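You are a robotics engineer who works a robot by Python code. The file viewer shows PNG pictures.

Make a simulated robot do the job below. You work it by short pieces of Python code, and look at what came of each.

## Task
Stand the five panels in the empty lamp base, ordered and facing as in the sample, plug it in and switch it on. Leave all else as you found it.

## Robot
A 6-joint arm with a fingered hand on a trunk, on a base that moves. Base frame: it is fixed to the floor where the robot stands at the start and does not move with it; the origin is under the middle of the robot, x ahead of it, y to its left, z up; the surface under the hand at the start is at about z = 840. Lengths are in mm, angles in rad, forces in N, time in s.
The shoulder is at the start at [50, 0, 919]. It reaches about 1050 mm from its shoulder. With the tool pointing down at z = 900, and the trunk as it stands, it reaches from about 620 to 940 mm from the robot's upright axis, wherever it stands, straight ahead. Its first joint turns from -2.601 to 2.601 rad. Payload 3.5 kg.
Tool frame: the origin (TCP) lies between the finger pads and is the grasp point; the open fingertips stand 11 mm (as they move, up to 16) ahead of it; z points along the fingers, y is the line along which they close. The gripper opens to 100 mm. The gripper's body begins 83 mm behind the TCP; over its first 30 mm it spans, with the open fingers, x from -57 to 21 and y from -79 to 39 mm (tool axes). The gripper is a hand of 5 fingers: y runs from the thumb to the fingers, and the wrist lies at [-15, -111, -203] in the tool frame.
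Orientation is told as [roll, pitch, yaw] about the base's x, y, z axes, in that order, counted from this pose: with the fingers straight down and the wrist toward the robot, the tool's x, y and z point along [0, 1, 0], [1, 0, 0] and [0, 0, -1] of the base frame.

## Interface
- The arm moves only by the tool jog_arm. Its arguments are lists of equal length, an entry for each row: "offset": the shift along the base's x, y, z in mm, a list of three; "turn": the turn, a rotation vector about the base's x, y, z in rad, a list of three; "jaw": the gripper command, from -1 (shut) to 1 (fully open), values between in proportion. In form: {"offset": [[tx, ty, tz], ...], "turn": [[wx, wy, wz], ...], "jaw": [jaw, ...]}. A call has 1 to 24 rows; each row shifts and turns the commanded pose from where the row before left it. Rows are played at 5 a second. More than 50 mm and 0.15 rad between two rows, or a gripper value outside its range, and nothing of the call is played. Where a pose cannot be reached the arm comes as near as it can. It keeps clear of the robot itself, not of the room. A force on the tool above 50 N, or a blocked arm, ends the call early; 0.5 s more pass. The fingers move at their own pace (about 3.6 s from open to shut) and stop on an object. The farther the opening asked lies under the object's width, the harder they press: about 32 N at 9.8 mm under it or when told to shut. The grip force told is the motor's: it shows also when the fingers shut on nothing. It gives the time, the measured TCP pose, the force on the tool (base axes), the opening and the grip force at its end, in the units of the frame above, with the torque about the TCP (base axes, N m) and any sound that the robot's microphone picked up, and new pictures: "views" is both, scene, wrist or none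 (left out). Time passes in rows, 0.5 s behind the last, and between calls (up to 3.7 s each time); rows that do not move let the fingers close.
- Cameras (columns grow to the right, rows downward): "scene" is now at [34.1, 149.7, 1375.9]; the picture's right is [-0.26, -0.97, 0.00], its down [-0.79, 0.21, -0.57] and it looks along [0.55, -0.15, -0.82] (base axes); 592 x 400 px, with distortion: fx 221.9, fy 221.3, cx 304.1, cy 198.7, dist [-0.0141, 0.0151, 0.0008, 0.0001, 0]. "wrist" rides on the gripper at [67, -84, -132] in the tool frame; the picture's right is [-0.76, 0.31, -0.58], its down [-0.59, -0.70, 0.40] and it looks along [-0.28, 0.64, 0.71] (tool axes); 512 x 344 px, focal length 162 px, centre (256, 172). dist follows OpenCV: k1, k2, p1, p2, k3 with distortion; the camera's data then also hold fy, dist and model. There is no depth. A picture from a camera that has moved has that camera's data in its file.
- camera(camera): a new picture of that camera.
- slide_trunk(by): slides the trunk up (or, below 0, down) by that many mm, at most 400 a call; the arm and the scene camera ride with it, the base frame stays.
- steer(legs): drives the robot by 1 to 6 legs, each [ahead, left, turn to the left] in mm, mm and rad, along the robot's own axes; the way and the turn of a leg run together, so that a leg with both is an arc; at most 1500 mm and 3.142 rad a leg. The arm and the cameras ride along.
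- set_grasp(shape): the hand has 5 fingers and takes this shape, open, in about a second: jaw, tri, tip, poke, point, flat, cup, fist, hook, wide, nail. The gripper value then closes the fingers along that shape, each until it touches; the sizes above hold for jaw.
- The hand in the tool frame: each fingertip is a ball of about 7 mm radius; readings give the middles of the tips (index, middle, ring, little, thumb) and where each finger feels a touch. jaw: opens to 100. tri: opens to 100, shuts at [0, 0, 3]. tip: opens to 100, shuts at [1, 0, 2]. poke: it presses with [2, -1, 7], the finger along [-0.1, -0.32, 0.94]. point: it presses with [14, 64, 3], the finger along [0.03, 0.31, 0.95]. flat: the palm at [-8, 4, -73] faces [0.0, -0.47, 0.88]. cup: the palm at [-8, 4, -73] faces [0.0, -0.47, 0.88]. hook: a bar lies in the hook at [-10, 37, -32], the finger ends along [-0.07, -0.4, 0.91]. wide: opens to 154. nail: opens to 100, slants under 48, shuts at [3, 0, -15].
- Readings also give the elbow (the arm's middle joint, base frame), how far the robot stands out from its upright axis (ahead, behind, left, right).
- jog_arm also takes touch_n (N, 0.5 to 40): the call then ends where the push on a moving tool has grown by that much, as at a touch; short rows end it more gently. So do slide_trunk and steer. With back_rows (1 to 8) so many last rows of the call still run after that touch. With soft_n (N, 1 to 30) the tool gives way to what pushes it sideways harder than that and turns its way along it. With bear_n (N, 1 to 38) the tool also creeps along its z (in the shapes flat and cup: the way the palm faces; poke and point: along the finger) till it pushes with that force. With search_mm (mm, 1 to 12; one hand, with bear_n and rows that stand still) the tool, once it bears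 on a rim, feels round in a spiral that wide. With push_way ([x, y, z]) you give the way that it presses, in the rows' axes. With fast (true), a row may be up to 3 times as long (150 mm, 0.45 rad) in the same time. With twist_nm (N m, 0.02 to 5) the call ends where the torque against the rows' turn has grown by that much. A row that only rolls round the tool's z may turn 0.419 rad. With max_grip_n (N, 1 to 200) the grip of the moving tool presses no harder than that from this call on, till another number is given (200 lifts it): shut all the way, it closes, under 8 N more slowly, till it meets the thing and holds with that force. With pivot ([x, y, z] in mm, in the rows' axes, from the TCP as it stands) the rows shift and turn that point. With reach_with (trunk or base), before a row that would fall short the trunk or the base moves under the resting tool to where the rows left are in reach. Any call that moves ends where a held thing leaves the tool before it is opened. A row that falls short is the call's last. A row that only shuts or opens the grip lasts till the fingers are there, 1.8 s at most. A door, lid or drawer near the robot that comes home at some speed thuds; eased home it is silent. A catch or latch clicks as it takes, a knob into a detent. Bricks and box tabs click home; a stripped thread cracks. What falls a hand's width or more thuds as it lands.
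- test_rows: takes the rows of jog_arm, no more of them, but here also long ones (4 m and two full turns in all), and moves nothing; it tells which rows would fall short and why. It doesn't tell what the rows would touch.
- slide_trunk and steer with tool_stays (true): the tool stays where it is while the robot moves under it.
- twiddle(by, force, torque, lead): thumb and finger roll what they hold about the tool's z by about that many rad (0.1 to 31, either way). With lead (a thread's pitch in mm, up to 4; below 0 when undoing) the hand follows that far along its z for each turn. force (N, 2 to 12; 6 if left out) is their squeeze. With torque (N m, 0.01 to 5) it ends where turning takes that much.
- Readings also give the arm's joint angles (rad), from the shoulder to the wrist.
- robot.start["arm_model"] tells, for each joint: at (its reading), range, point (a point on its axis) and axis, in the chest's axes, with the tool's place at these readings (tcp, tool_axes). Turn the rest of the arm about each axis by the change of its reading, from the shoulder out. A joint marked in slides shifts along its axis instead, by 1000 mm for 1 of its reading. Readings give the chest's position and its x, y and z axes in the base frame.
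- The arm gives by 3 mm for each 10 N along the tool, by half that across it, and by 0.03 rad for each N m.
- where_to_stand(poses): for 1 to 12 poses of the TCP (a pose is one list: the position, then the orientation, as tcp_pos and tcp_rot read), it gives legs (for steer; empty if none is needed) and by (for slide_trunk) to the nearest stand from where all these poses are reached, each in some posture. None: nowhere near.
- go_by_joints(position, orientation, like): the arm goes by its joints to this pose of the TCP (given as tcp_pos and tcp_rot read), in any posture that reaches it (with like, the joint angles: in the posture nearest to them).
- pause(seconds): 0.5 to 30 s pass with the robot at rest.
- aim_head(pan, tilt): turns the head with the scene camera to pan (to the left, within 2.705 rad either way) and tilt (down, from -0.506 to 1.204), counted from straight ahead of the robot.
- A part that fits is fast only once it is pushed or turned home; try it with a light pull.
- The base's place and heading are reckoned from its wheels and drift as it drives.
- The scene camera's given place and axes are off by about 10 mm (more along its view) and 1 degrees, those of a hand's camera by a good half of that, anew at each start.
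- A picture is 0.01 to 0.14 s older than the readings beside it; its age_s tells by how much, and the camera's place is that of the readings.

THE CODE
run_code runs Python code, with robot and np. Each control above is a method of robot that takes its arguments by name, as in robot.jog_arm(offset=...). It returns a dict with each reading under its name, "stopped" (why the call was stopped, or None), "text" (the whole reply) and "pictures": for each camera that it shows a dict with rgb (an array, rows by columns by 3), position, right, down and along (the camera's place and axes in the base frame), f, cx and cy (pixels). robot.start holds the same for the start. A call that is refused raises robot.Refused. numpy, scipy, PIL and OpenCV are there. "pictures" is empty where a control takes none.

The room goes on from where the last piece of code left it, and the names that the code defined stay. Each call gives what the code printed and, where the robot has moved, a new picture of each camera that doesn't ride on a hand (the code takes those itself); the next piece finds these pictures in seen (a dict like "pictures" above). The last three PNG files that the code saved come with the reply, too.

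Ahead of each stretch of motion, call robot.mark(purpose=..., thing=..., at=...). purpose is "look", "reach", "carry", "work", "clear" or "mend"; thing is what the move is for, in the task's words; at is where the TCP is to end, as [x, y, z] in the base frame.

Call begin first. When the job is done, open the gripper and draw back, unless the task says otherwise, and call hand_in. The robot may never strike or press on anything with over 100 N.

Request:
begin()

```text
The code runs in /workdir/runs/start0.
time_s: 0.0
tcp_pos: [723.6, -169.5, 1054.0]
tcp_rot: [0.0, 0.0, 0.001]
wrist_force: [-1.0, -0.2, 0.3]
wrist_torque: [-0.02, -0.01, 0.03]
finger_gap: 99.8
finger_force: 0.0
shape: jaw
fingertips: [[5.9, 54.0, -0.3], [-10.9, 57.2, 4.0], [-28.2, 56.6, 0.5], [-42.6, 53.2, -21.1], [0.3, -58.5, 3.6]]
joint angles: [0.316, 2.091, 0.0, 0.201, 0.188, -1.47, -0.274]
elbow: [530.1, -152.1, 1207.2]
trunk travel left (down, up): [-414.0, 296.0]
robot x, y, heading: [0.1, 1.3, 0.0]
stands out: [795.0, 310.0, 310.0, 310.0]
chest position: [0.4, 0.0, 918.4]
chest axes: [[1.0, 0.0, -0.0008], [0.0, 1.0, -0.0002], [0.0008, 0.0002, 1.0]]
head pan, tilt: [-0.258, 0.962]
at 0 s; pictures: scene
```

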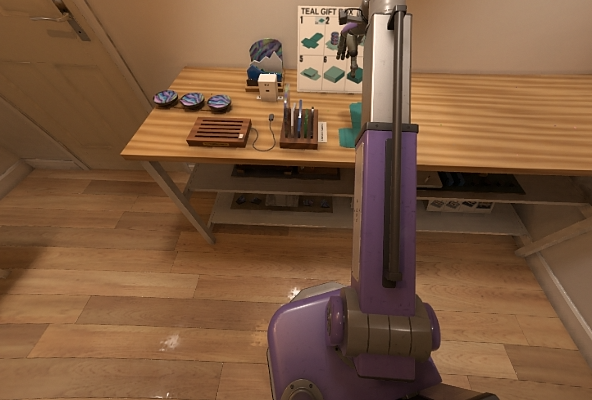

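```python
from PIL import Image
import json
print({k:(v if k!='pictures' else None) for k,v in robot.start.items()})
s=robot.camera(camera='scene')['pictures']['scene']
w=robot.camera(camera='wrist')['pictures']['wrist']
print({k:v for k,v in s.items() if k!='rgb'})
print({k:v for k,v in w.items() if k!='rgb'})
def save(p,name,box=None,scale=2):
    im=Image.fromarray(np.asarray(p['rgb']).astype(np.uint8))
    if box: im=im.crop(box)
    im=im.resize((int(im.width*scale),int(im.height*scale)),Image.LANCZOS)
    im.save(name)
save(s,'a.png',(140,0,400,180),5)
save(w,'b.png',None,2)
```

```text
{'stopped': None, 'text': 'time_s: 0.0\ntcp_pos: [723.6, -169.5, 1054.0]\ntcp_rot: [0.0, 0.0, 0.001]\nwrist_force: [-1.0, -0.2, 0.3]\nwrist_torque: [-0.02, -0.01, 0.03]\nfinger_gap: 99.8\nfinger_force: 0.0\nshape: jaw\nfingertips: [[5.9, 54.0, -0.3], [-10.9, 57.2, 4.0], [-28.2, 56.6, 0.5], [-42.6, 53.2, -21.1], [0.3, -58.5, 3.6]]\njoint angles: [0.316, 2.091, 0.0, 0.201, 0.188, -1.47, -0.274]\nelbow: [530.1, -152.1, 1207.2]\ntrunk travel left (down, up): [-414.0, 296.0]\nrobot x, y, heading: [0.1, 1.3, 0.0]\nstands out: [795.0, 310.0, 310.0, 310.0]\nchest position: [0.4, 0.0, 918.4]\nchest axes: [[1.0, 0.0, -0.0008], [0.0, 1.0, -0.0002], [0.0008, 0.0002, 1.0]]\nhead pan, tilt: [-0.258, 0.962]', 'time_s': 0.0, 'tcp_pos': [723.6, -169.5, 1054.0], 'tcp_rot': [0.0, 0.0, 0.001], 'wrist_force': [-1.0, -0.2, 0.3], 'wrist_torque': [-0.02, -0.01, 0.03], 'finger_gap': 99.8, 'finger_force': 0.0, 'shape': 'jaw', 'fingertips': [[5.9, 54.0, -0.3], [-10.9, 57.2, 4.0], [-28.2, 56.6, 0.5], [-42.6, 53.2, -21.1], [0.3, -58.5, 3.6]], 'joint angles': [0.316, 2.091, 0.0, 0.201, 0.188, -1.47, -0.274], 'elbow': [530.1, -152.1, 1207.2], 'trunk travel left (down, up)': [-414.0, 296.0], 'robot x, y, heading':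 [0.1, 1.3, 0.0], 'stands out': [795.0, 310.0, 310.0, 310.0], 'chest position': [0.4, 0.0, 918.4], 'chest axes': [[1.0, 0.0, -0.0008], [0.0, 1.0, -0.0002], [0.0008, 0.0002, 1.0]], 'head pan, tilt': [-0.258, 0.962], 'pictures': None, 'arm_model': {'at': [0.31521, 2.09038, 0.0, 0.20159, 0.18884, -1.47009, -0.27402], 'range': [[-2.56563, 2.56563], [0.66323, 2.40855], [0.0, 0.0], [0.0, 0.33161], [-2.86234, 2.86234], [-2.00713, 2.00713], [-3.00197, 3.00197]], 'point': [[49.4, -0.2, -129.6], [49.3, -0.2, 0.4], [346.2, -97.1, 179.3], [528.9, -156.8, 289.5], [528.9, -156.8, 289.5], [611.4, -183.7, 339.2], [650.6, -183.7, 287.3]], 'axis': [[0.0008, 0.0002, -1.0], [-0.31, -0.9507, -0.0005], [0.0, 0.0, 0.0], [0.8248, -0.2692, 0.4972], [0.8248, -0.2692, 0.4972], [-0.2158, -0.9627, -0.1633], [0.6028, 0.0002, -0.7979]], 'slides': [False, False, False, True, False, False, False], 'tcp': [722.9, -168.6, 136.4], 'tool_axes': [[-0.0001, 1.0, 0.0002], [1.0, 0.0001, 0.0012], [0.0012, 0.0002, -1.0]]}}
{'position': array([  34.1,  149.7, 1375.9]), 'right': array([-2.550e-01, -9.669e-01,  4.000e-04]), 'down': array([-0.7933,  0.209 , -0.5718]), 'along': array([ 0.5528, -0.1462, -0.8204]), 'f': 221.9, 'cx': 304.1, 'cy': 198.7, 'fy': 221.3, 'dist': array([-0.0141,  0.0151,  0.0008,  0.0001,  0.    ]), 'model': 'radial', 'age_s': 0.037}
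{'position': array([ 640.4, -101.3, 1185.2]), 'right': array([ 0.3061, -0.757 ,  0.5774]), 'down': array([-0.7038, -0.5883, -0.3983]), 'along': array([ 0.6412, -0.2845, -0.7127]), 'f': 162.1, 'cx': 256.0, 'cy': 172.0, 'age_s': 0.025}
at 0 s; pictures: a.png, b.png
```

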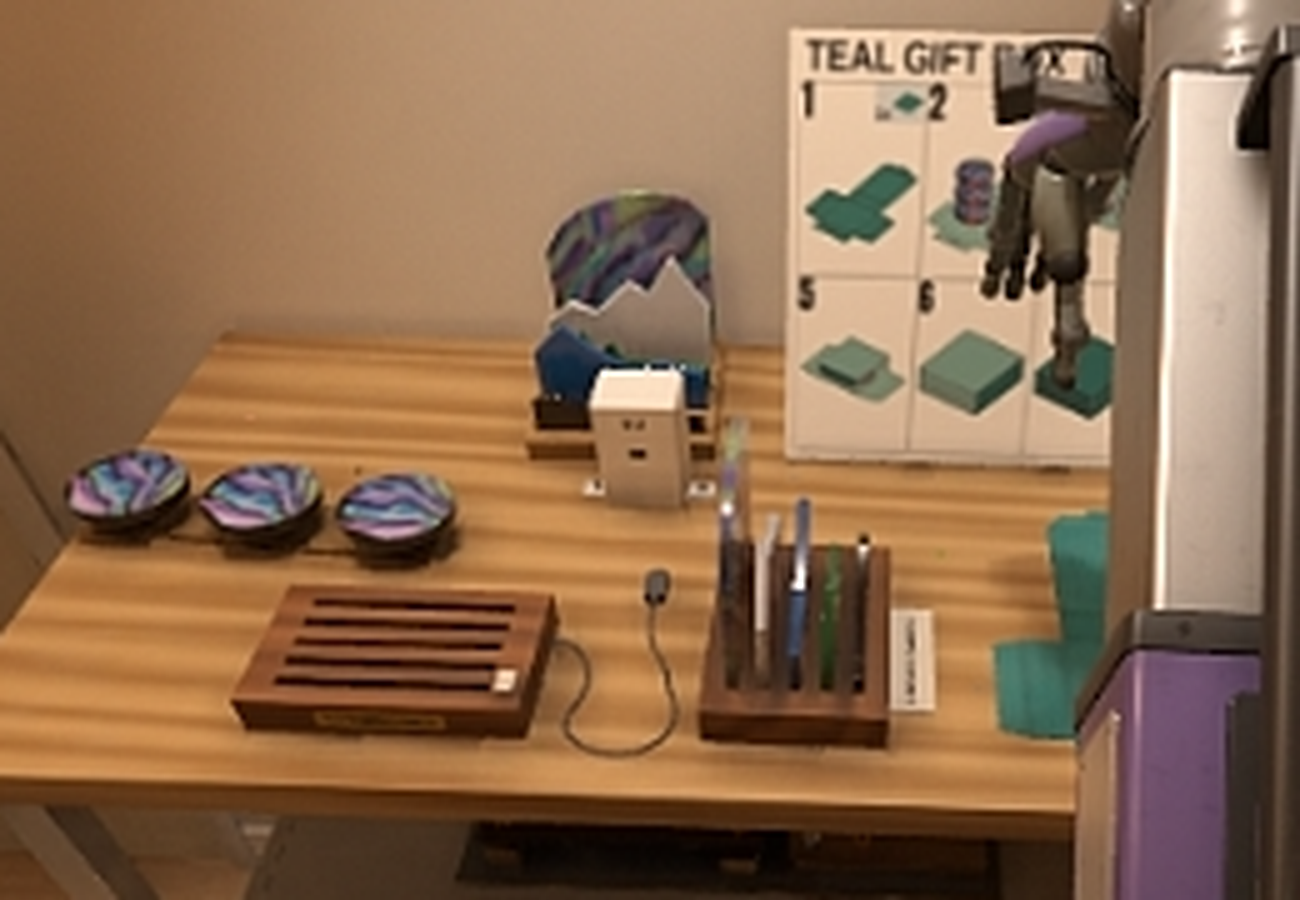

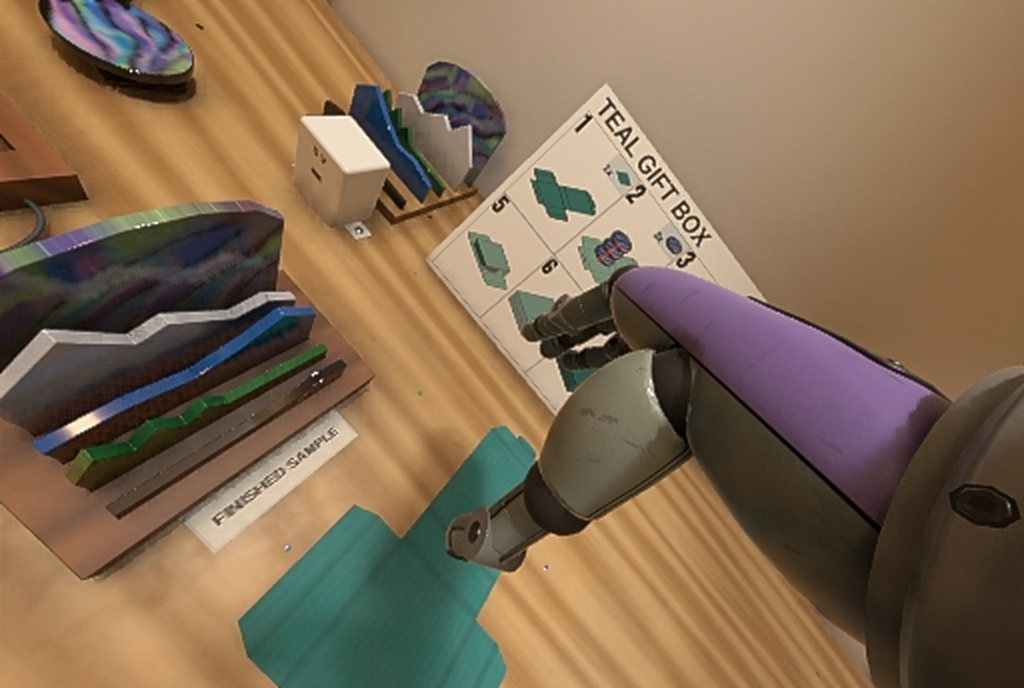

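```python
import cv2
def K_of(p):
    return np.array([[p['f'],0,p['cx']],[0,p.get('fy',p['f']),p['cy']],[0,0,1.]]), np.array(p.get('dist',np.zeros(5)),float)
def Rm(p): return np.array([p['right'],p['down'],p['along']],float)
def ray(p,u,v):
    K,d=K_of(p)
    n=cv2.undistortPoints(np.array([[[u,v]]],float),K,d)[0,0]
    r=Rm(p).T@np.array([n[0],n[1],1.]); return r/np.linalg.norm(r)
def onz(p,u,v,z=840):
    r=ray(p,u,v); o=np.array(p['position'],float); return o+r*(z-o[2])/r[2]
def onplane(p,u,v,pt,n):
    r=ray(p,u,v); o=np.array(p['position'],float); n=np.array(n,float); return o+r*((np.array(pt)-o)@n)/(r@n)
def proj(p,P):
    K,d=K_of(p); P=np.atleast_2d(np.array(P,float))
    Q=(P-np.array(p['position']))@Rm(p).T
    return cv2.projectPoints(Q,np.zeros(3),np.zeros(3),K,d)[0][:,0]
def tri(obs):
    A=np.zeros((3,3));b=np.zeros(3)
    for p,u,v in obs:
        r=ray(p,u,v);M=np.eye(3)-np.outer(r,r);A+=M;b+=M@np.array(p['position'])
    X=np.linalg.solve(A,b)
    return X,[float(np.linalg.norm(proj(p,X)[0]-[u,v])) for p,u,v in obs]
np.set_printoptions(precision=1,suppress=True)
s0,w0=s,w
def S(x,y): return (140+x/5-0.5,y/5-0.5)
for n,(x,y,z) in dict(base_fl=(245,728,840),base_fr=(528,738,840),base_tfl=(232,700,865),base_tfr=(526,708,865),base_tbl=(290,586,865),base_tbr=(556,596,865),plug=(657,587,845),sock_l=(607,503,840),sock_r=(686,506,840),rack_l=(528,458,840),rack_r=(715,462,840),samp_fl=(700,742,840),samp_fr=(886,746,840),edge_l=(0,775,840),edge_r=(1070,808,840),back_l=(225,333,840),back_r=(780,345,840)).items():
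    print(n,onz(s,*S(x,y),z))
print(tri([(s,*S(886,746)),(w,86/2,580/2)]))
print(tri([(s,*S(637,454)),(w,317/2,175/2)]))
print(tri([(s,*S(790,30)),(w,606/2,84/2)]))
print(tri([(s,*S(786,460)),(w,427/2,259/2)]))
print(tri([(s,*S(671,259)),(w,470/2,126/2)]))
print(tri([(s,*S(704,488)),(w,358/2,231/2)]))
save(w,'b.png',(130,20,270,130),8)
save(w,'c.png',(0,80,200,300),5)
```

```text
base_fl [725.4 392.3 840. ]
base_fr [663.1 198.5 840. ]
base_tfl [725.4 390.7 865. ]
base_tfr [664.4 194.3 865. ]
base_tbl [850.5 353.4 865. ]
base_tbr [785.7 159.2 865. ]
plug [806.3  81.1 845. ]
sock_l [942.5 101.5 840. ]
sock_r [920.6  36.8 840. ]
rack_l [1032.3  159.4  840. ]
rack_r [982.7  -1.2 840. ]
samp_fl [627.9  82.1 840. ]
samp_fr [590.7 -43.  840. ]
edge_l [719.  553.3 840. ]
edge_r [ 501.8 -144.8  840. ]
back_l [1348.4  432.3  840. ]
back_r [1179.9 -108.1  840. ]
(array([587.9, -44.3, 841.7]), [0.6417302849737243, 1.8307797511379404])
(array([935.4,  70. , 881.6]), [0.37515129078110404, 0.68428984415897])
(array([1130.6, -113.1, 1098.4]), [0.4221417997098471, 0.6149177993809541])
(array([992.9, -68.8, 826.4]), [0.11567025332531376, 0.156003651501535])
(array([1147.5,   -2.6,  940.2]), [0.060351998144925034, 0.08306127183464865])
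(array([946. ,  15. , 837.4]), [0.42941373291458074, 0.7145046887541107])
at 0 s; pictures: b.png, c.png
```

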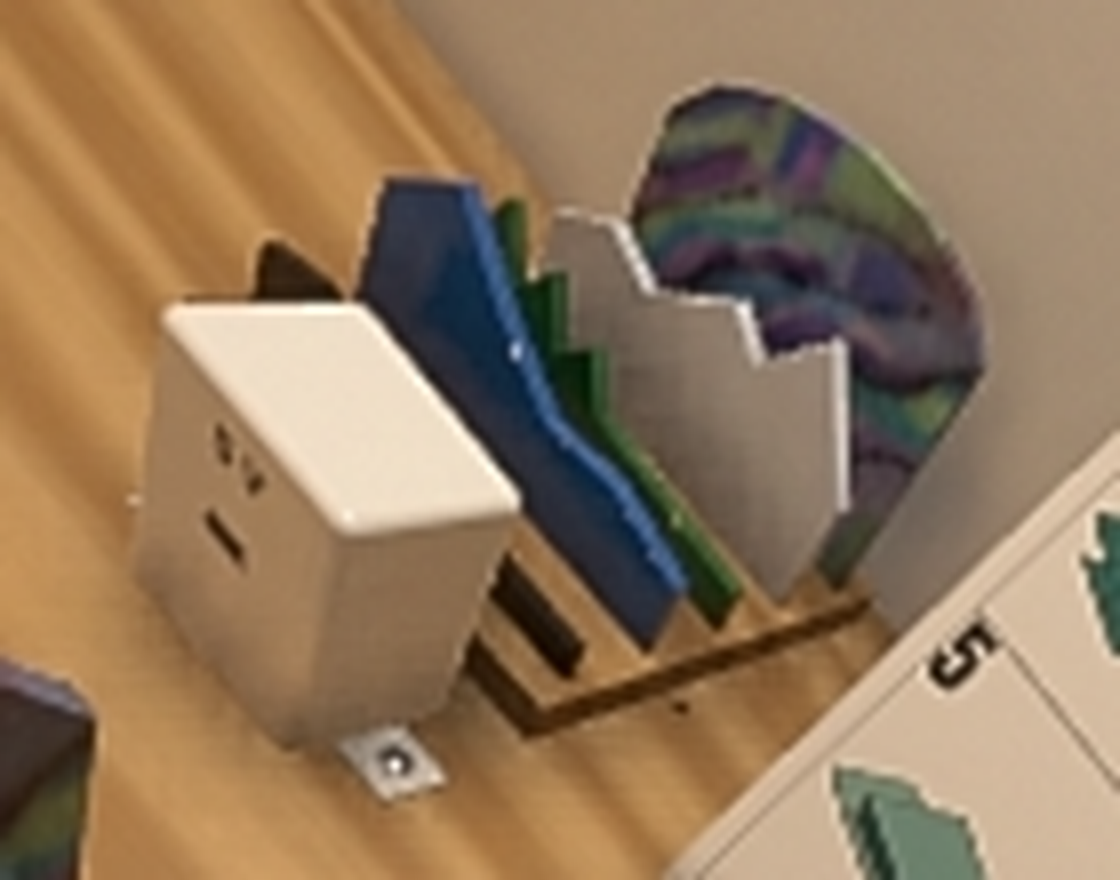

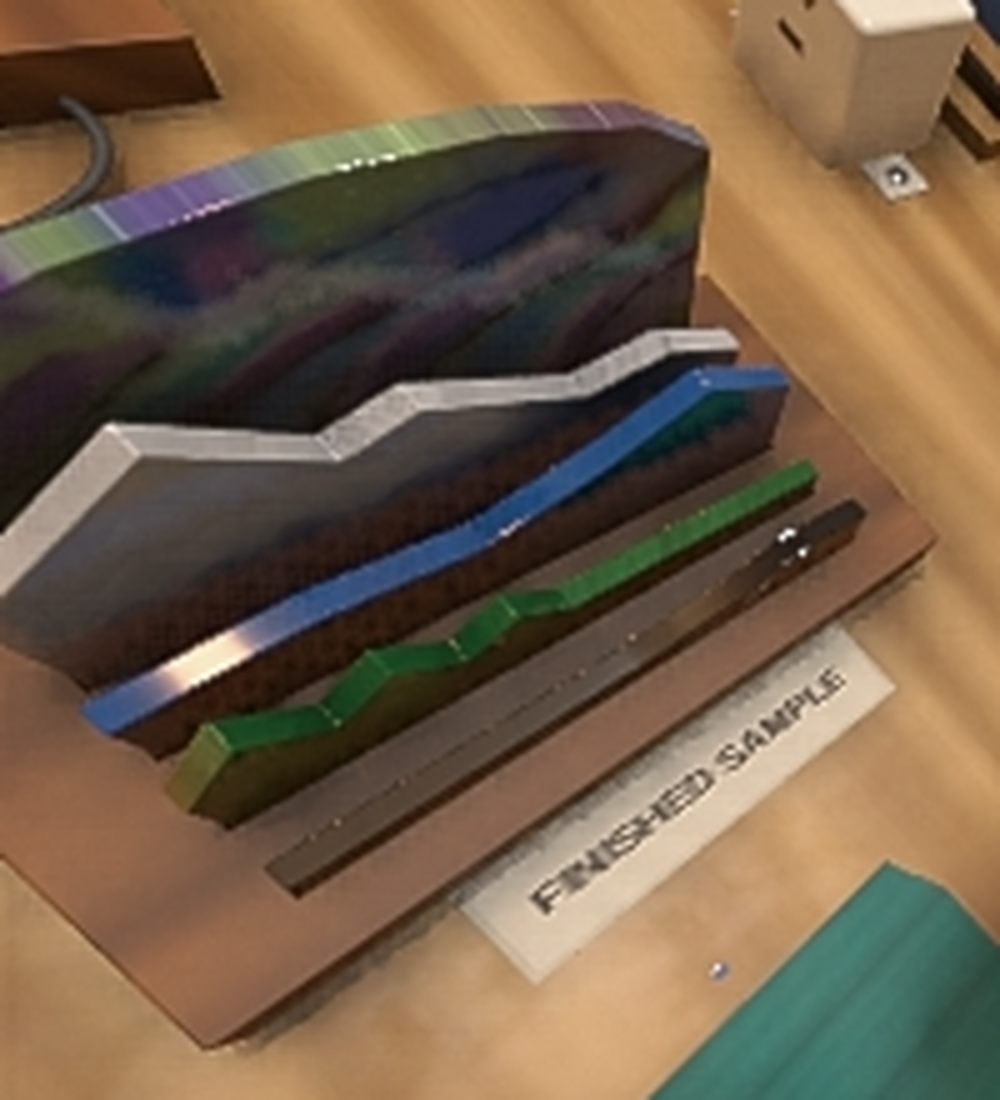

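```python
def shot(cam,n=6):
    ps=[robot.camera(camera=cam)['pictures'][cam] for i in range(n)]
    p=dict(ps[-1]); p['rgb']=np.mean([np.asarray(q['rgb'],float) for q in ps],0); return p
s0=shot('scene'); w0=shot('wrist')
TH=-0.30
def setframe(th):
    global TH,U,V,Z,RT
    TH=th;U=np.array([np.cos(th),np.sin(th),0]);V=np.array([-np.sin(th),np.cos(th),0]);Z=np.array([0,0,1.]);RT=np.array([U,V,Z])
setframe(-0.30)
def T(P): return np.asarray(P,float)@RT.T
def B(P): return np.asarray(P,float)@RT
def C(x,y): return (x/5-0.5,80+y/5-0.5)
for z in (860,865,870):
  print(z,[T(onz(w0,*C(*q),z)) for q in [(207,1047),(935,540),(706,273),(0,855)]])
print('lamp corner',T(onz(w0,*C(220,97),840)),T(onz(w0,*C(192,35),864)))
for n,q in dict(k_l=(298,897),g_l=(228,829),b_l=(160,760),b_r=(772,445),a_r=(692,322)).items(): print(n,T(onz(w0,*C(*q),864)))
def rect(p,o,ex,ey,W,H,sc=4):
    xs,ys=np.meshgrid((np.arange(int(W*sc))+.5)/sc,(np.arange(int(H*sc))+.5)/sc)
    P=np.array(o)[None,None]+xs[...,None]*np.array(ex)+ys[...,None]*np.array(ey)
    uv=proj(p,B(P.reshape(-1,3))).reshape(*xs.shape,2).astype(np.float32)
    return np.clip(cv2.remap(np.asarray(p['rgb'],np.float32),uv[...,0],uv[...,1],cv2.INTER_CUBIC),0,255)
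def gam(a,g=0.7): return (255*(np.clip(a,0,255)/255)**g).astype(np.uint8)
save(dict(rgb=gam(s0['rgb'])),'a.png',(235,30,335,155),9)
```

```text
860 [array([577.7, 129.7, 860. ]), array([781., 130., 860.]), array([782.5, 265.4, 860. ]), array([577.1, 190.1, 860. ])]
865 [array([578.7, 129.1, 865. ]), array([778.9, 129.5, 865. ]), array([780.4, 262.7, 865. ]), array([578.1, 188.6, 865. ])]
870 [array([579.7, 128.5, 870. ]), array([776.8, 128.9, 870. ]), array([778.2, 260.1, 870. ]), array([579.1, 187.1, 870. ])]
lamp corner [707.2 385.3 840. ] [708.3 387.5 864. ]
k_l [602.7 146.4 864. ]
g_l [602.6 169.2 864. ]
b_l [602.8 191.5 864. ]
b_r [756.7 192.6 864. ]
a_r [764.6 247.  864. ]
at 0 s; pictures: a.png
```

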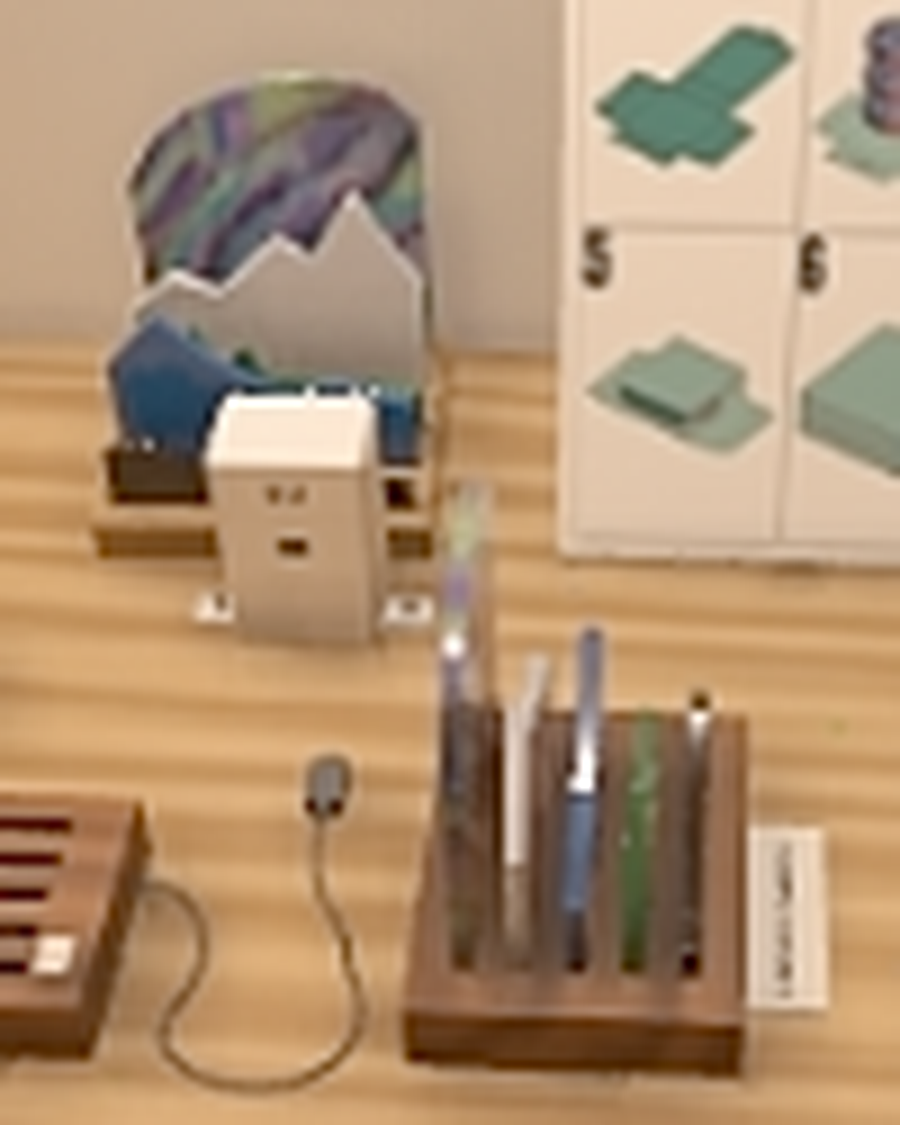

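```python
def grid(im,x0,dx,y0,dy,sc,step=20,col=(0,255,255)):
    im=np.ascontiguousarray(im.astype(np.uint8)); H,W=im.shape[:2]; ov=im.copy()
    xs=[x for x in range(-2000,2000,step) if 0<=(x-x0)*dx*sc<W]; ys=[y for y in range(-2000,2000,step) if 0<=(y-y0)*dy*sc<H]
    for x in xs: cv2.line(ov,(int((x-x0)*dx*sc),0),(int((x-x0)*dx*sc),H),col,1)
    for y in ys: cv2.line(ov,(0,int((y-y0)*dy*sc)),(W,int((y-y0)*dy*sc)),col,1)
    im=cv2.addWeighted(ov,.3,im,.7,0)
    for x in xs: cv2.putText(im,str(x),(int((x-x0)*dx*sc)+1,11),0,.38,(255,255,0),1)
    for y in ys: cv2.putText(im,str(y),(0,int((y-y0)*dy*sc)-2),0,.38,(255,255,0),1)
    return im
ims=[grid(gam(rect(w0,(590,v,1010),(1,0,0),(0,0,-1),190,155,2.6)),590,1,1010,-1,2.6) for v in (147,169,191,213,235)]
ims.append(np.zeros_like(ims[0]))
Image.fromarray(np.vstack([np.hstack(ims[:3]),np.hstack(ims[3:])])).save('a.png')
def Bq(x,y): return (130+x/8-0.5,20+y/8-0.5)
for n,q in dict(fr=(535,712),br=(868,592),k=(572,677),b=(647,655),g=(717,630),w=(780,608),a=(835,592)).items(): print(n,T(onz(w0,*Bq(*q),852)))
ims=[grid(gam(rect(p,(u,480,1020),(0,-1,0),(0,0,-1),210,185,3)),480,-1,1020,-1,3) for p,u in ((s0,1095),(w0,1095))]
Image.fromarray(np.hstack(ims)).save('b.png')
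```

```text
fr [945.9 288.3 852. ]
br [1144.3  298.4  852. ]
k [969.7 296.8 852. ]
b [1006.7  297.3  852. ]
g [1046.9  299.6  852. ]
w [1087.2  301.7  852. ]
a [1124.6  302.3  852. ]
at 0 s; pictures: a.png, b.png
```

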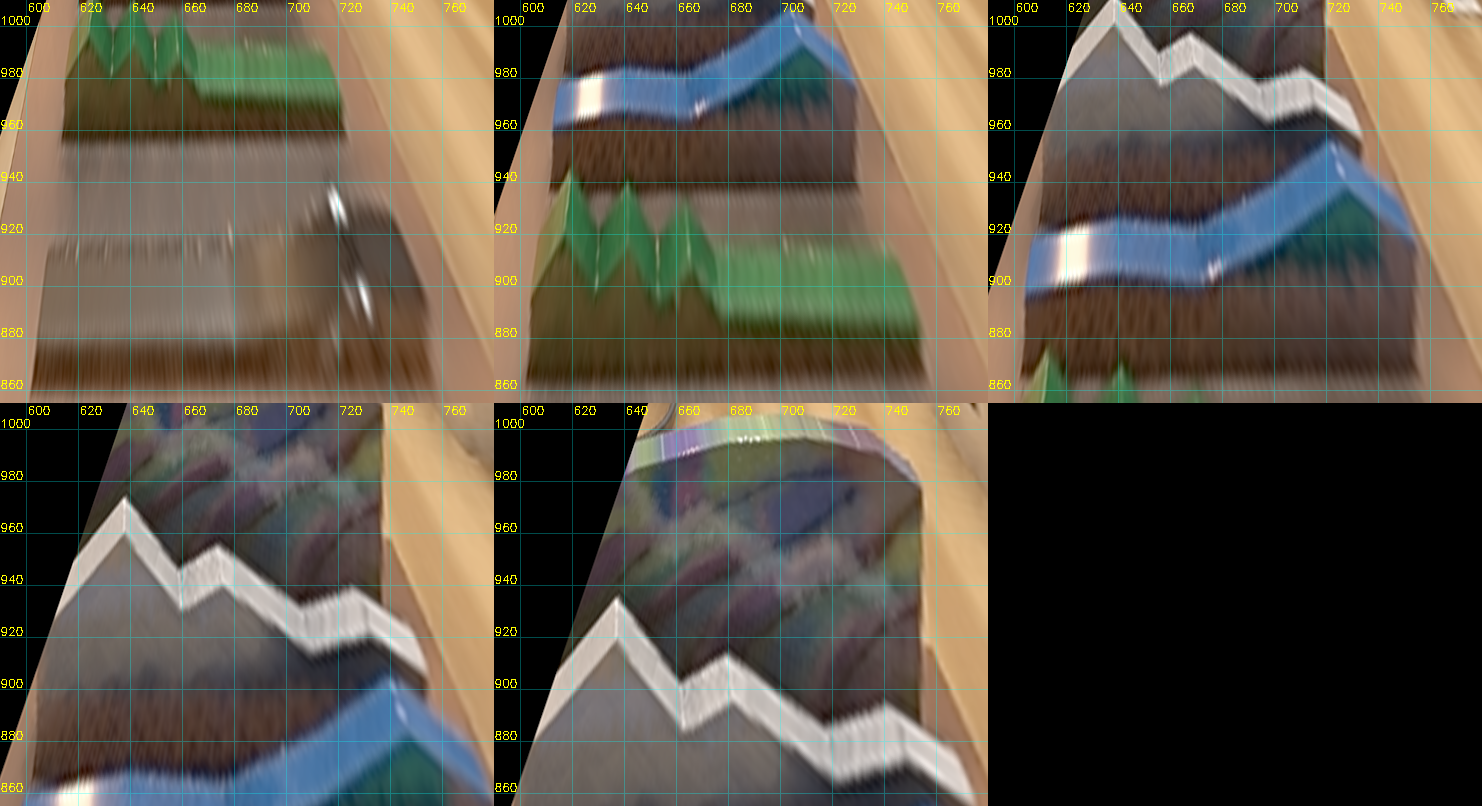

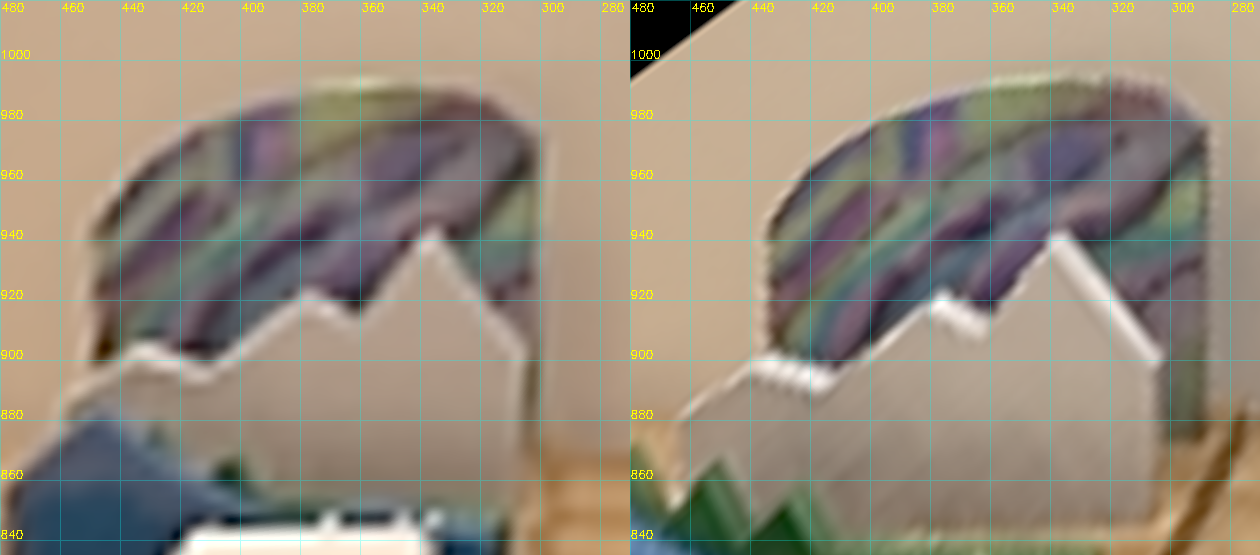

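```python
from scipy.spatial.transform import Rotation as Rot, Slerp
from scipy.optimize import least_squares
AM=robot.start['arm_model']
R0=np.array([[0,1,0],[1,0,0],[0,0,-1.]]).T
def rpy2R(r): return Rot.from_euler('xyz',r).as_matrix()@R0
def R2rpy(R): return Rot.from_matrix(R@R0.T).as_euler('xyz')
def fk(q):
    p=np.array(AM['tcp'],float);R=np.array(AM['tool_axes'],float).T
    for i in range(6,-1,-1):
        a=np.array(AM['axis'][i],float); 
        if not a.any(): continue
        a/=np.linalg.norm(a); d=q[i]-AM['at'][i]
        if AM['slides'][i]: p=p+a*d*1000
        else:
            M=Rot.from_rotvec(a*d).as_matrix();c=np.array(AM['point'][i]);p=c+M@(p-c);R=M@R
    return p,R
IDX=[0,1,3,4,5,6]
def ik(P,R,chest,q0=None,Rc=np.eye(3)):
    q0=np.array(AM['at'] if q0 is None else q0,float)
    Pc=Rc.T@(np.array(P)-chest);Rr=Rc.T@R
    def f(x):
        q=np.zeros(7);q[IDX]=x;p,r=fk(q)
        return np.r_[(p-Pc)/300,Rot.from_matrix(r@Rr.T).as_rotvec()]
    r=least_squares(f,q0[IDX],method='lm');q=np.zeros(7);q[IDX]=r.x;return q
def Ryaw(y,tilt=0,lean=0):
    return Rot.from_euler('z',y).as_matrix()@R0@Rot.from_euler('y',tilt).as_matrix()@Rot.from_euler('x',lean).as_matrix()
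def ikyaw(P,y,chest,tilt=0):
    q=None
    for t in np.linspace(0,1,8): q=ik(P,Ryaw(y*t,tilt*t),chest,q)
    return q
np.set_printoptions(precision=3,suppress=True)
chest=np.array([205,20,1200.])
for n,P,y in [('k pick',(962,405,872),0),('k put',(598,458,880),np.pi),('g pick',(1037,402,882),0),('g put',(620,515,888),0),('g over',(620,515,960),0),('b put',(642,463,905),np.pi),('b over',(642,463,950),np.pi),('w put',(664,508,925),np.pi),('w over',(664,508,980),np.pi),('a pick',(1115,372,975),0),('a up',(1115,372,1050),0),('a put',(686,483,980),0),('plug',(746,317,846),-np.pi/2),('plug in',(850,345,881),-np.pi/2)]:
    print(n,ikyaw(B(P),TH+y,chest))
print(AM['range'])
print(robot.where_to_stand(poses=[list(B(P))+[0,0,TH+y] for P,y in [((962,405,872),0),((598,458,880),np.pi),((620,515,888),0),((664,508,925),np.pi),((1115,372,975),0)]])['text'])
```

```text
k pick [-0.149  1.388  0.     0.213 -0.364 -0.826  0.62 ]
k put [-0.376  1.378  0.     0.137  0.407 -1.884 -2.439]
g pick [-0.102  1.417  0.     0.277 -0.323 -0.838  0.547]
g put [-0.681  1.35   0.     0.021 -0.616 -1.046  1.214]
g over [-0.681  1.493  0.     0.01  -0.575 -1.165  1.124]
b put [-0.34   1.427  0.     0.17   0.396 -1.944 -2.454]
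b over [-0.34   1.496  0.     0.165  0.408 -2.007 -2.425]
w put [-0.373  1.465  0.     0.212  0.419 -1.965 -2.405]
w over [-0.373  1.545  0.     0.209  0.434 -2.038 -2.369]
a pick [-0.03   1.542  0.     0.331 -0.245 -0.938  0.414]
a up [-0.03   1.635  0.     0.332 -0.23  -1.028  0.388]
a put [-0.536  1.535  0.     0.024 -0.518 -1.125  0.965]
plug [-0.295  1.321  0.     0.135 -0.527 -1.701  2.198]
plug in [-0.245  1.405  0.     0.229 -0.55  -1.748  2.112]
[[-2.56563, 2.56563], [0.66323, 2.40855], [0.0, 0.0], [0.0, 0.33161], [-2.86234, 2.86234], [-2.00713, 2.00713], [-3.00197, 3.00197]]
legs: [[300.0, -75.0, 0.0]]
by: 200.0
at 0 s; pictures: scene
```

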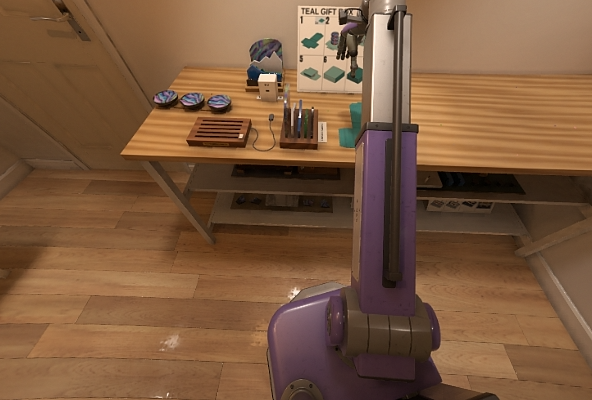

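```python
print('leg foot',T(onz(s0,213,243,0)),'leg top',T(onz(s0,150,162,800)))
for z in (100,200,300,400,500): print(z,'shelf',T(onz(s0,300,226,z)),T(onz(s0,300,194,z)),'robot',onz(s0,320,283,z),onz(s0,320,297,z))
poses=[('k pick',(962,405,872),0,0),('k put',(598,458,880),np.pi,0),('g put',(620,515,888),0,-.1),('g over',(620,515,940),0,-.1),('b over',(642,463,950),np.pi,-.1),('w over',(664,508,980),np.pi,-.1),('a pick',(1120,372,975),0,0),('a up',(1120,372,1020),0,0),('a put',(686,483,980),0,0),('a over',(686,483,1020),0,0)]
for uv in [(210,70),(225,60),(235,50),(240,60)]:
    chest=B([*uv,1200.]);print(uv,chest)
    for n,P,y,t in poses: print('  ',n,ikyaw(B(P),TH+y,chest,t))
save(dict(rgb=gam(s0['rgb'])),'a.png',(110,120,592,400),2.5)
```

```text
leg foot [561.711 782.439   0.   ] leg top [527.271 729.502 800.   ]
100 shelf [660.605 207.318 100.   ] [916.451 220.8   100.   ] robot [319.25  -17.246 100.   ] [249.852   4.112 100.   ]
200 shelf [607.915 203.068 200.   ] [843.71  215.493 200.   ] robot [296.901  -4.161 200.   ] [232.943  15.523 200.   ]
300 shelf [555.225 198.818 300.   ] [770.968 210.187 300.   ] robot [274.552   8.923 300.   ] [216.033  26.933 300.   ]
400 shelf [502.536 194.568 400.   ] [698.226 204.88  400.   ] robot [252.203  22.008 400.   ] [199.123  38.344 400.   ]
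500 shelf [449.846 190.318 500.   ] [625.484 199.573 500.   ] robot [229.854  35.092 500.   ] [182.213  49.755 500.   ]
(210, 70) [ 221.307    4.814 1200.   ]
   k pick [-0.175  1.384  0.     0.199 -0.382 -0.832  0.654]
   k put [-0.41   1.375  0.     0.128  0.423 -1.868 -2.409]
   g put [-0.748  1.357  0.     0.035 -0.656 -1.165  1.222]
   g over [-0.748  1.457  0.     0.027 -0.633 -1.245  1.157]
   b over [-0.345  1.494  0.     0.143  0.476 -1.952 -2.454]
   w over [-0.379  1.544  0.     0.186  0.501 -1.98  -2.396]
   a pick [-0.048  1.542  0.     0.32  -0.257 -0.942  0.435]
   a up [-0.048  1.598  0.     0.32  -0.247 -0.997  0.418]
   a put [-0.579  1.535  0.     0.018 -0.533 -1.147  1.006]
   a over [-0.579  1.615  0.     0.019 -0.517 -1.216  0.962]
(225, 60) [ 232.682   -9.172 1200.   ]
   k pick [-0.199  1.382  0.     0.191 -0.398 -0.839  0.685]
   k put [-0.44   1.374  0.     0.123  0.437 -1.855 -2.382]
   g put [-0.783  1.357  0.     0.037 -0.66  -1.187  1.251]
   g over [-0.783  1.458  0.     0.028 -0.639 -1.267  1.187]
   b over [-0.373  1.494  0.     0.137  0.488 -1.938 -2.428]
   w over [-0.405  1.544  0.     0.181  0.511 -1.967 -2.371]
   a pick [-0.066  1.541  0.     0.309 -0.269 -0.947  0.457]
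   a up [-0.066  1.599  0.     0.309 -0.259 -1.002  0.439]
   a put [-0.615  1.535  0.     0.017 -0.546 -1.165  1.04 ]
   a over [-0.615  1.615  0.     0.017 -0.53  -1.234  0.996]
(235, 50) [ 239.28  -21.68 1200.  ]
   k pick [-0.22   1.381  0.     0.187 -0.411 -0.846  0.71 ]
   k put [-0.463  1.374  0.     0.123  0.447 -1.845 -2.36 ]
   g put [-0.81   1.359  0.     0.041 -0.662 -1.204  1.272]
   g over [-0.81   1.459  0.     0.032 -0.642 -1.283  1.208]
   b over [-0.396  1.494  0.     0.136  0.497 -1.927 -2.407]
   w over [-0.427  1.544  0.     0.18   0.519 -1.956 -2.351]
   a pick [-0.083  1.541  0.     0.304 -0.28  -0.951  0.477]
   a up [-0.083  1.599  0.     0.304 -0.269 -1.006  0.458]
   a put [-0.644  1.535  0.     0.019 -0.555 -1.18   1.066]
   a over [-0.644  1.615  0.     0.019 -0.539 -1.248  1.021]
(240, 60) [ 247.012  -13.605 1200.   ]
   k pick [-0.211  1.378  0.     0.178 -0.406 -0.84   0.7  ]
   k put [-0.457  1.37   0.     0.113  0.444 -1.845 -2.367]
   g put [-0.81   1.355  0.     0.03  -0.663 -1.201  1.275]
   g over [-0.81   1.456  0.     0.021 -0.642 -1.281  1.21 ]
   b over [-0.388  1.492  0.     0.125  0.494 -1.93  -2.414]
   w over [-0.42   1.544  0.     0.17   0.517 -1.959 -2.358]
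   a pick [-0.073  1.541  0.     0.295 -0.274 -0.948  0.465]
   a up [-0.073  1.599  0.     0.295 -0.263 -1.004  0.447]
   a put [-0.64   1.534  0.     0.008 -0.554 -1.177  1.063]
   a over [-0.64   1.616  0.     0.008 -0.538 -1.247  1.017]
at 0 s; pictures: a.png
```

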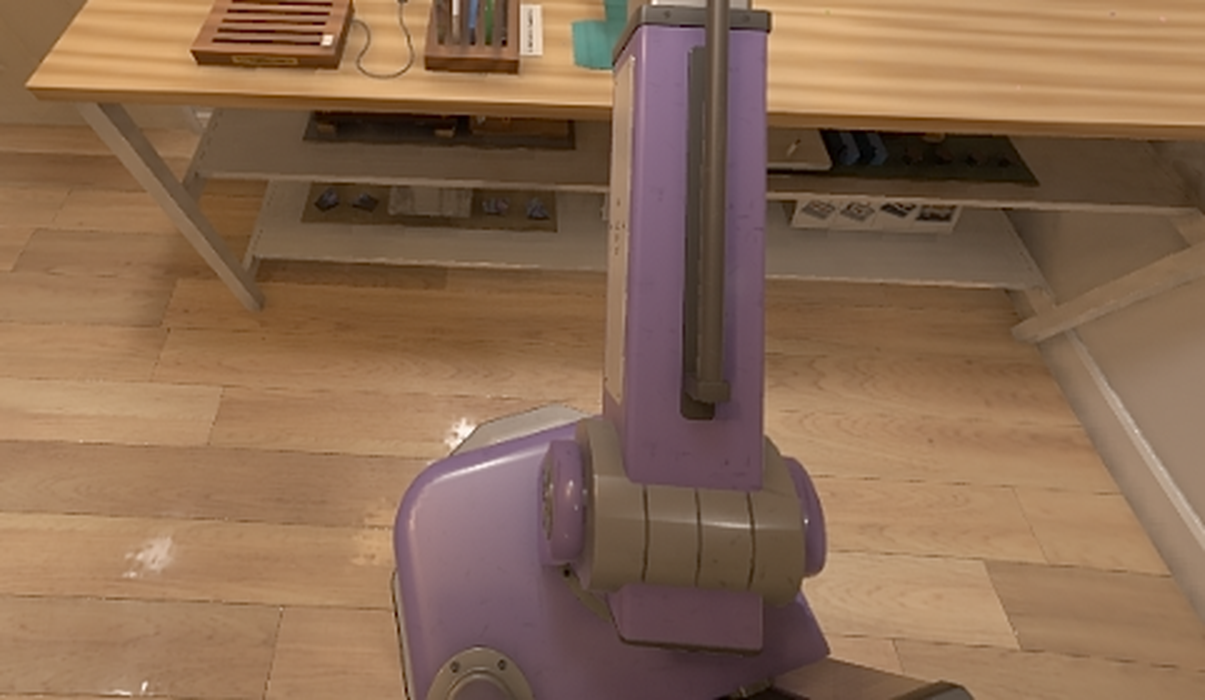

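```python
def show(r):
    print({k:r.get(k) for k in ('stopped','time_s','tcp_pos','tcp_rot','wrist_force','wrist_torque','finger_gap','finger_force','joint angles','chest position','robot x, y, heading')}); print('T',T(r['tcp_pos']))
    for k in r:
        if k not in robot.start and k!='pictures': print(k,r[k])
robot.mark(purpose='reach',thing='panels in the rack',at=[980,-90,1054])
r=robot.steer(legs=[[237,-48,0.15]]);show(r)
s1=shot('scene');w1=shot('wrist')
save(dict(rgb=gam(w1['rgb'])),'b.png',None,2.5)
```

```text
{'stopped': None, 'time_s': 2.1, 'tcp_pos': [981.0, -90.8, 1053.9], 'tcp_rot': [-0.001, 0.002, 0.144], 'wrist_force': [-0.4, 1.0, 0.3], 'wrist_torque': [-0.03, -0.01, -0.04], 'finger_gap': 99.8, 'finger_force': 0.1, 'joint angles': [0.314, 2.091, 0.0, 0.202, 0.188, -1.471, -0.274], 'chest position': [240.1, -30.6, 919.4], 'robot x, y, heading': [240.1, -30.2, 0.141]}
T [ 964.018  203.161 1053.9  ]
at 2 s; pictures: scene, b.png
```

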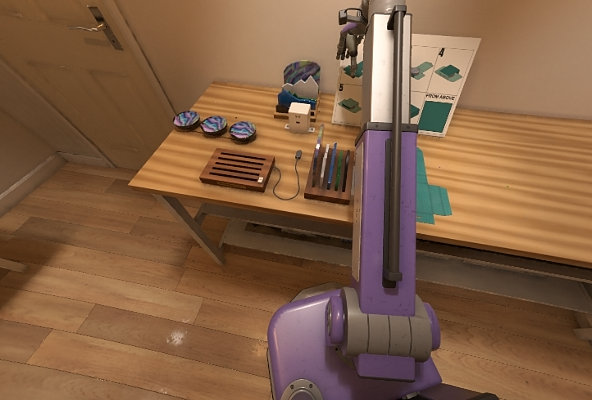

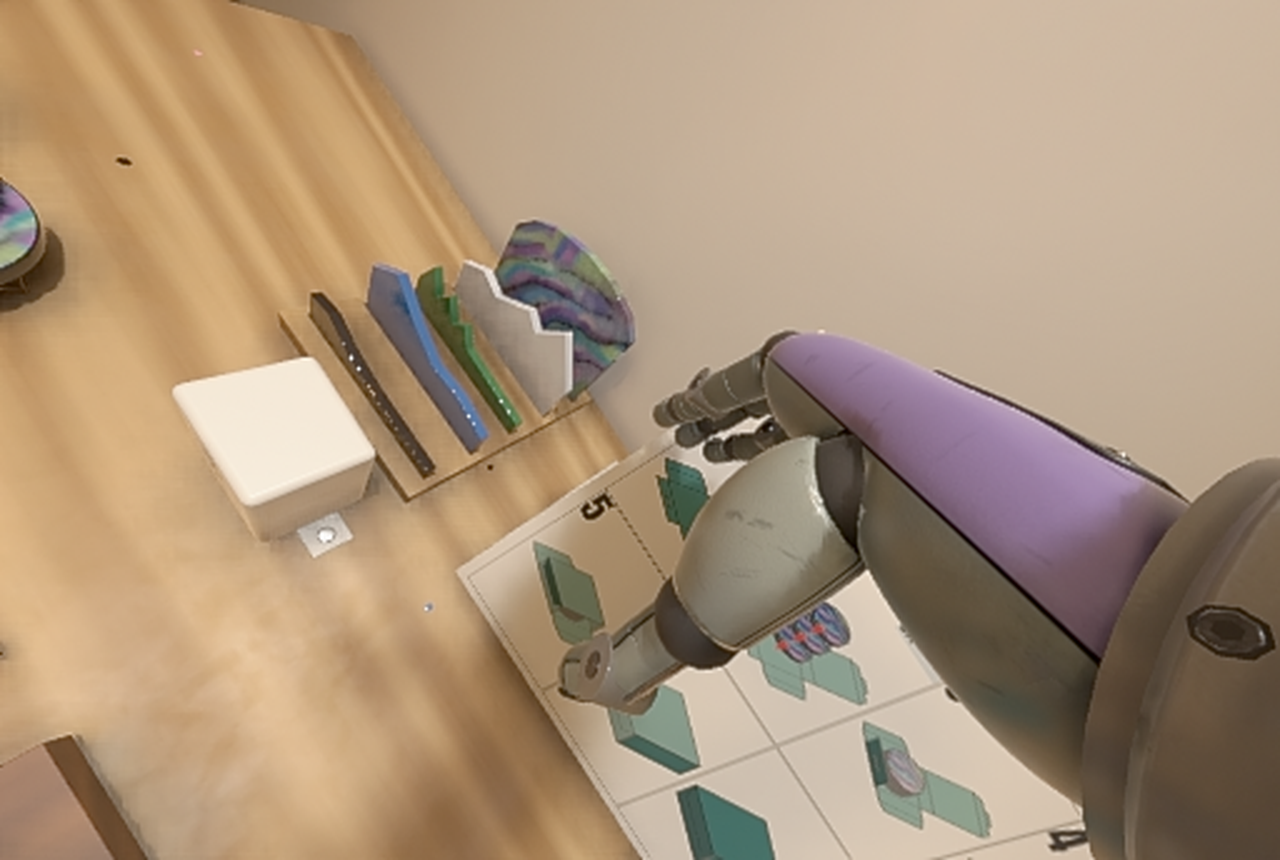

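```python
r1=r
def top(p,u0,u1,v0,v1,z,sc=4,g=0.7,step=20):
    return grid(gam(rect(p,(u1,v1,z),(0,-1,0),(-1,0,0),v1-v0,u1-u0,sc),g),v1,-1,u1,-1,sc,step)
def crop(p,box,sc,name,g=0.7,step=10):
    im=np.array(Image.fromarray(gam(p['rgb'],g)).crop(box).resize(((box[2]-box[0])*sc,(box[3]-box[1])*sc),Image.BICUBIC))
    Image.fromarray(im).save(name)
    return lambda x,y:(box[0]+x/sc-0.5,box[1]+y/sc-0.5)
Cw1=crop(w1,(60,80,260,230),7,'a.png')
Cs1=crop(s1,(190,55,360,205),8,'b.png')
Image.fromarray(np.hstack([top(w1,860,1160,270,480,853,3),top(s1,560,860,280,610,864,3)])).save('c.png')
```

```text
at 2 s; pictures: a.png, b.png, c.png
```

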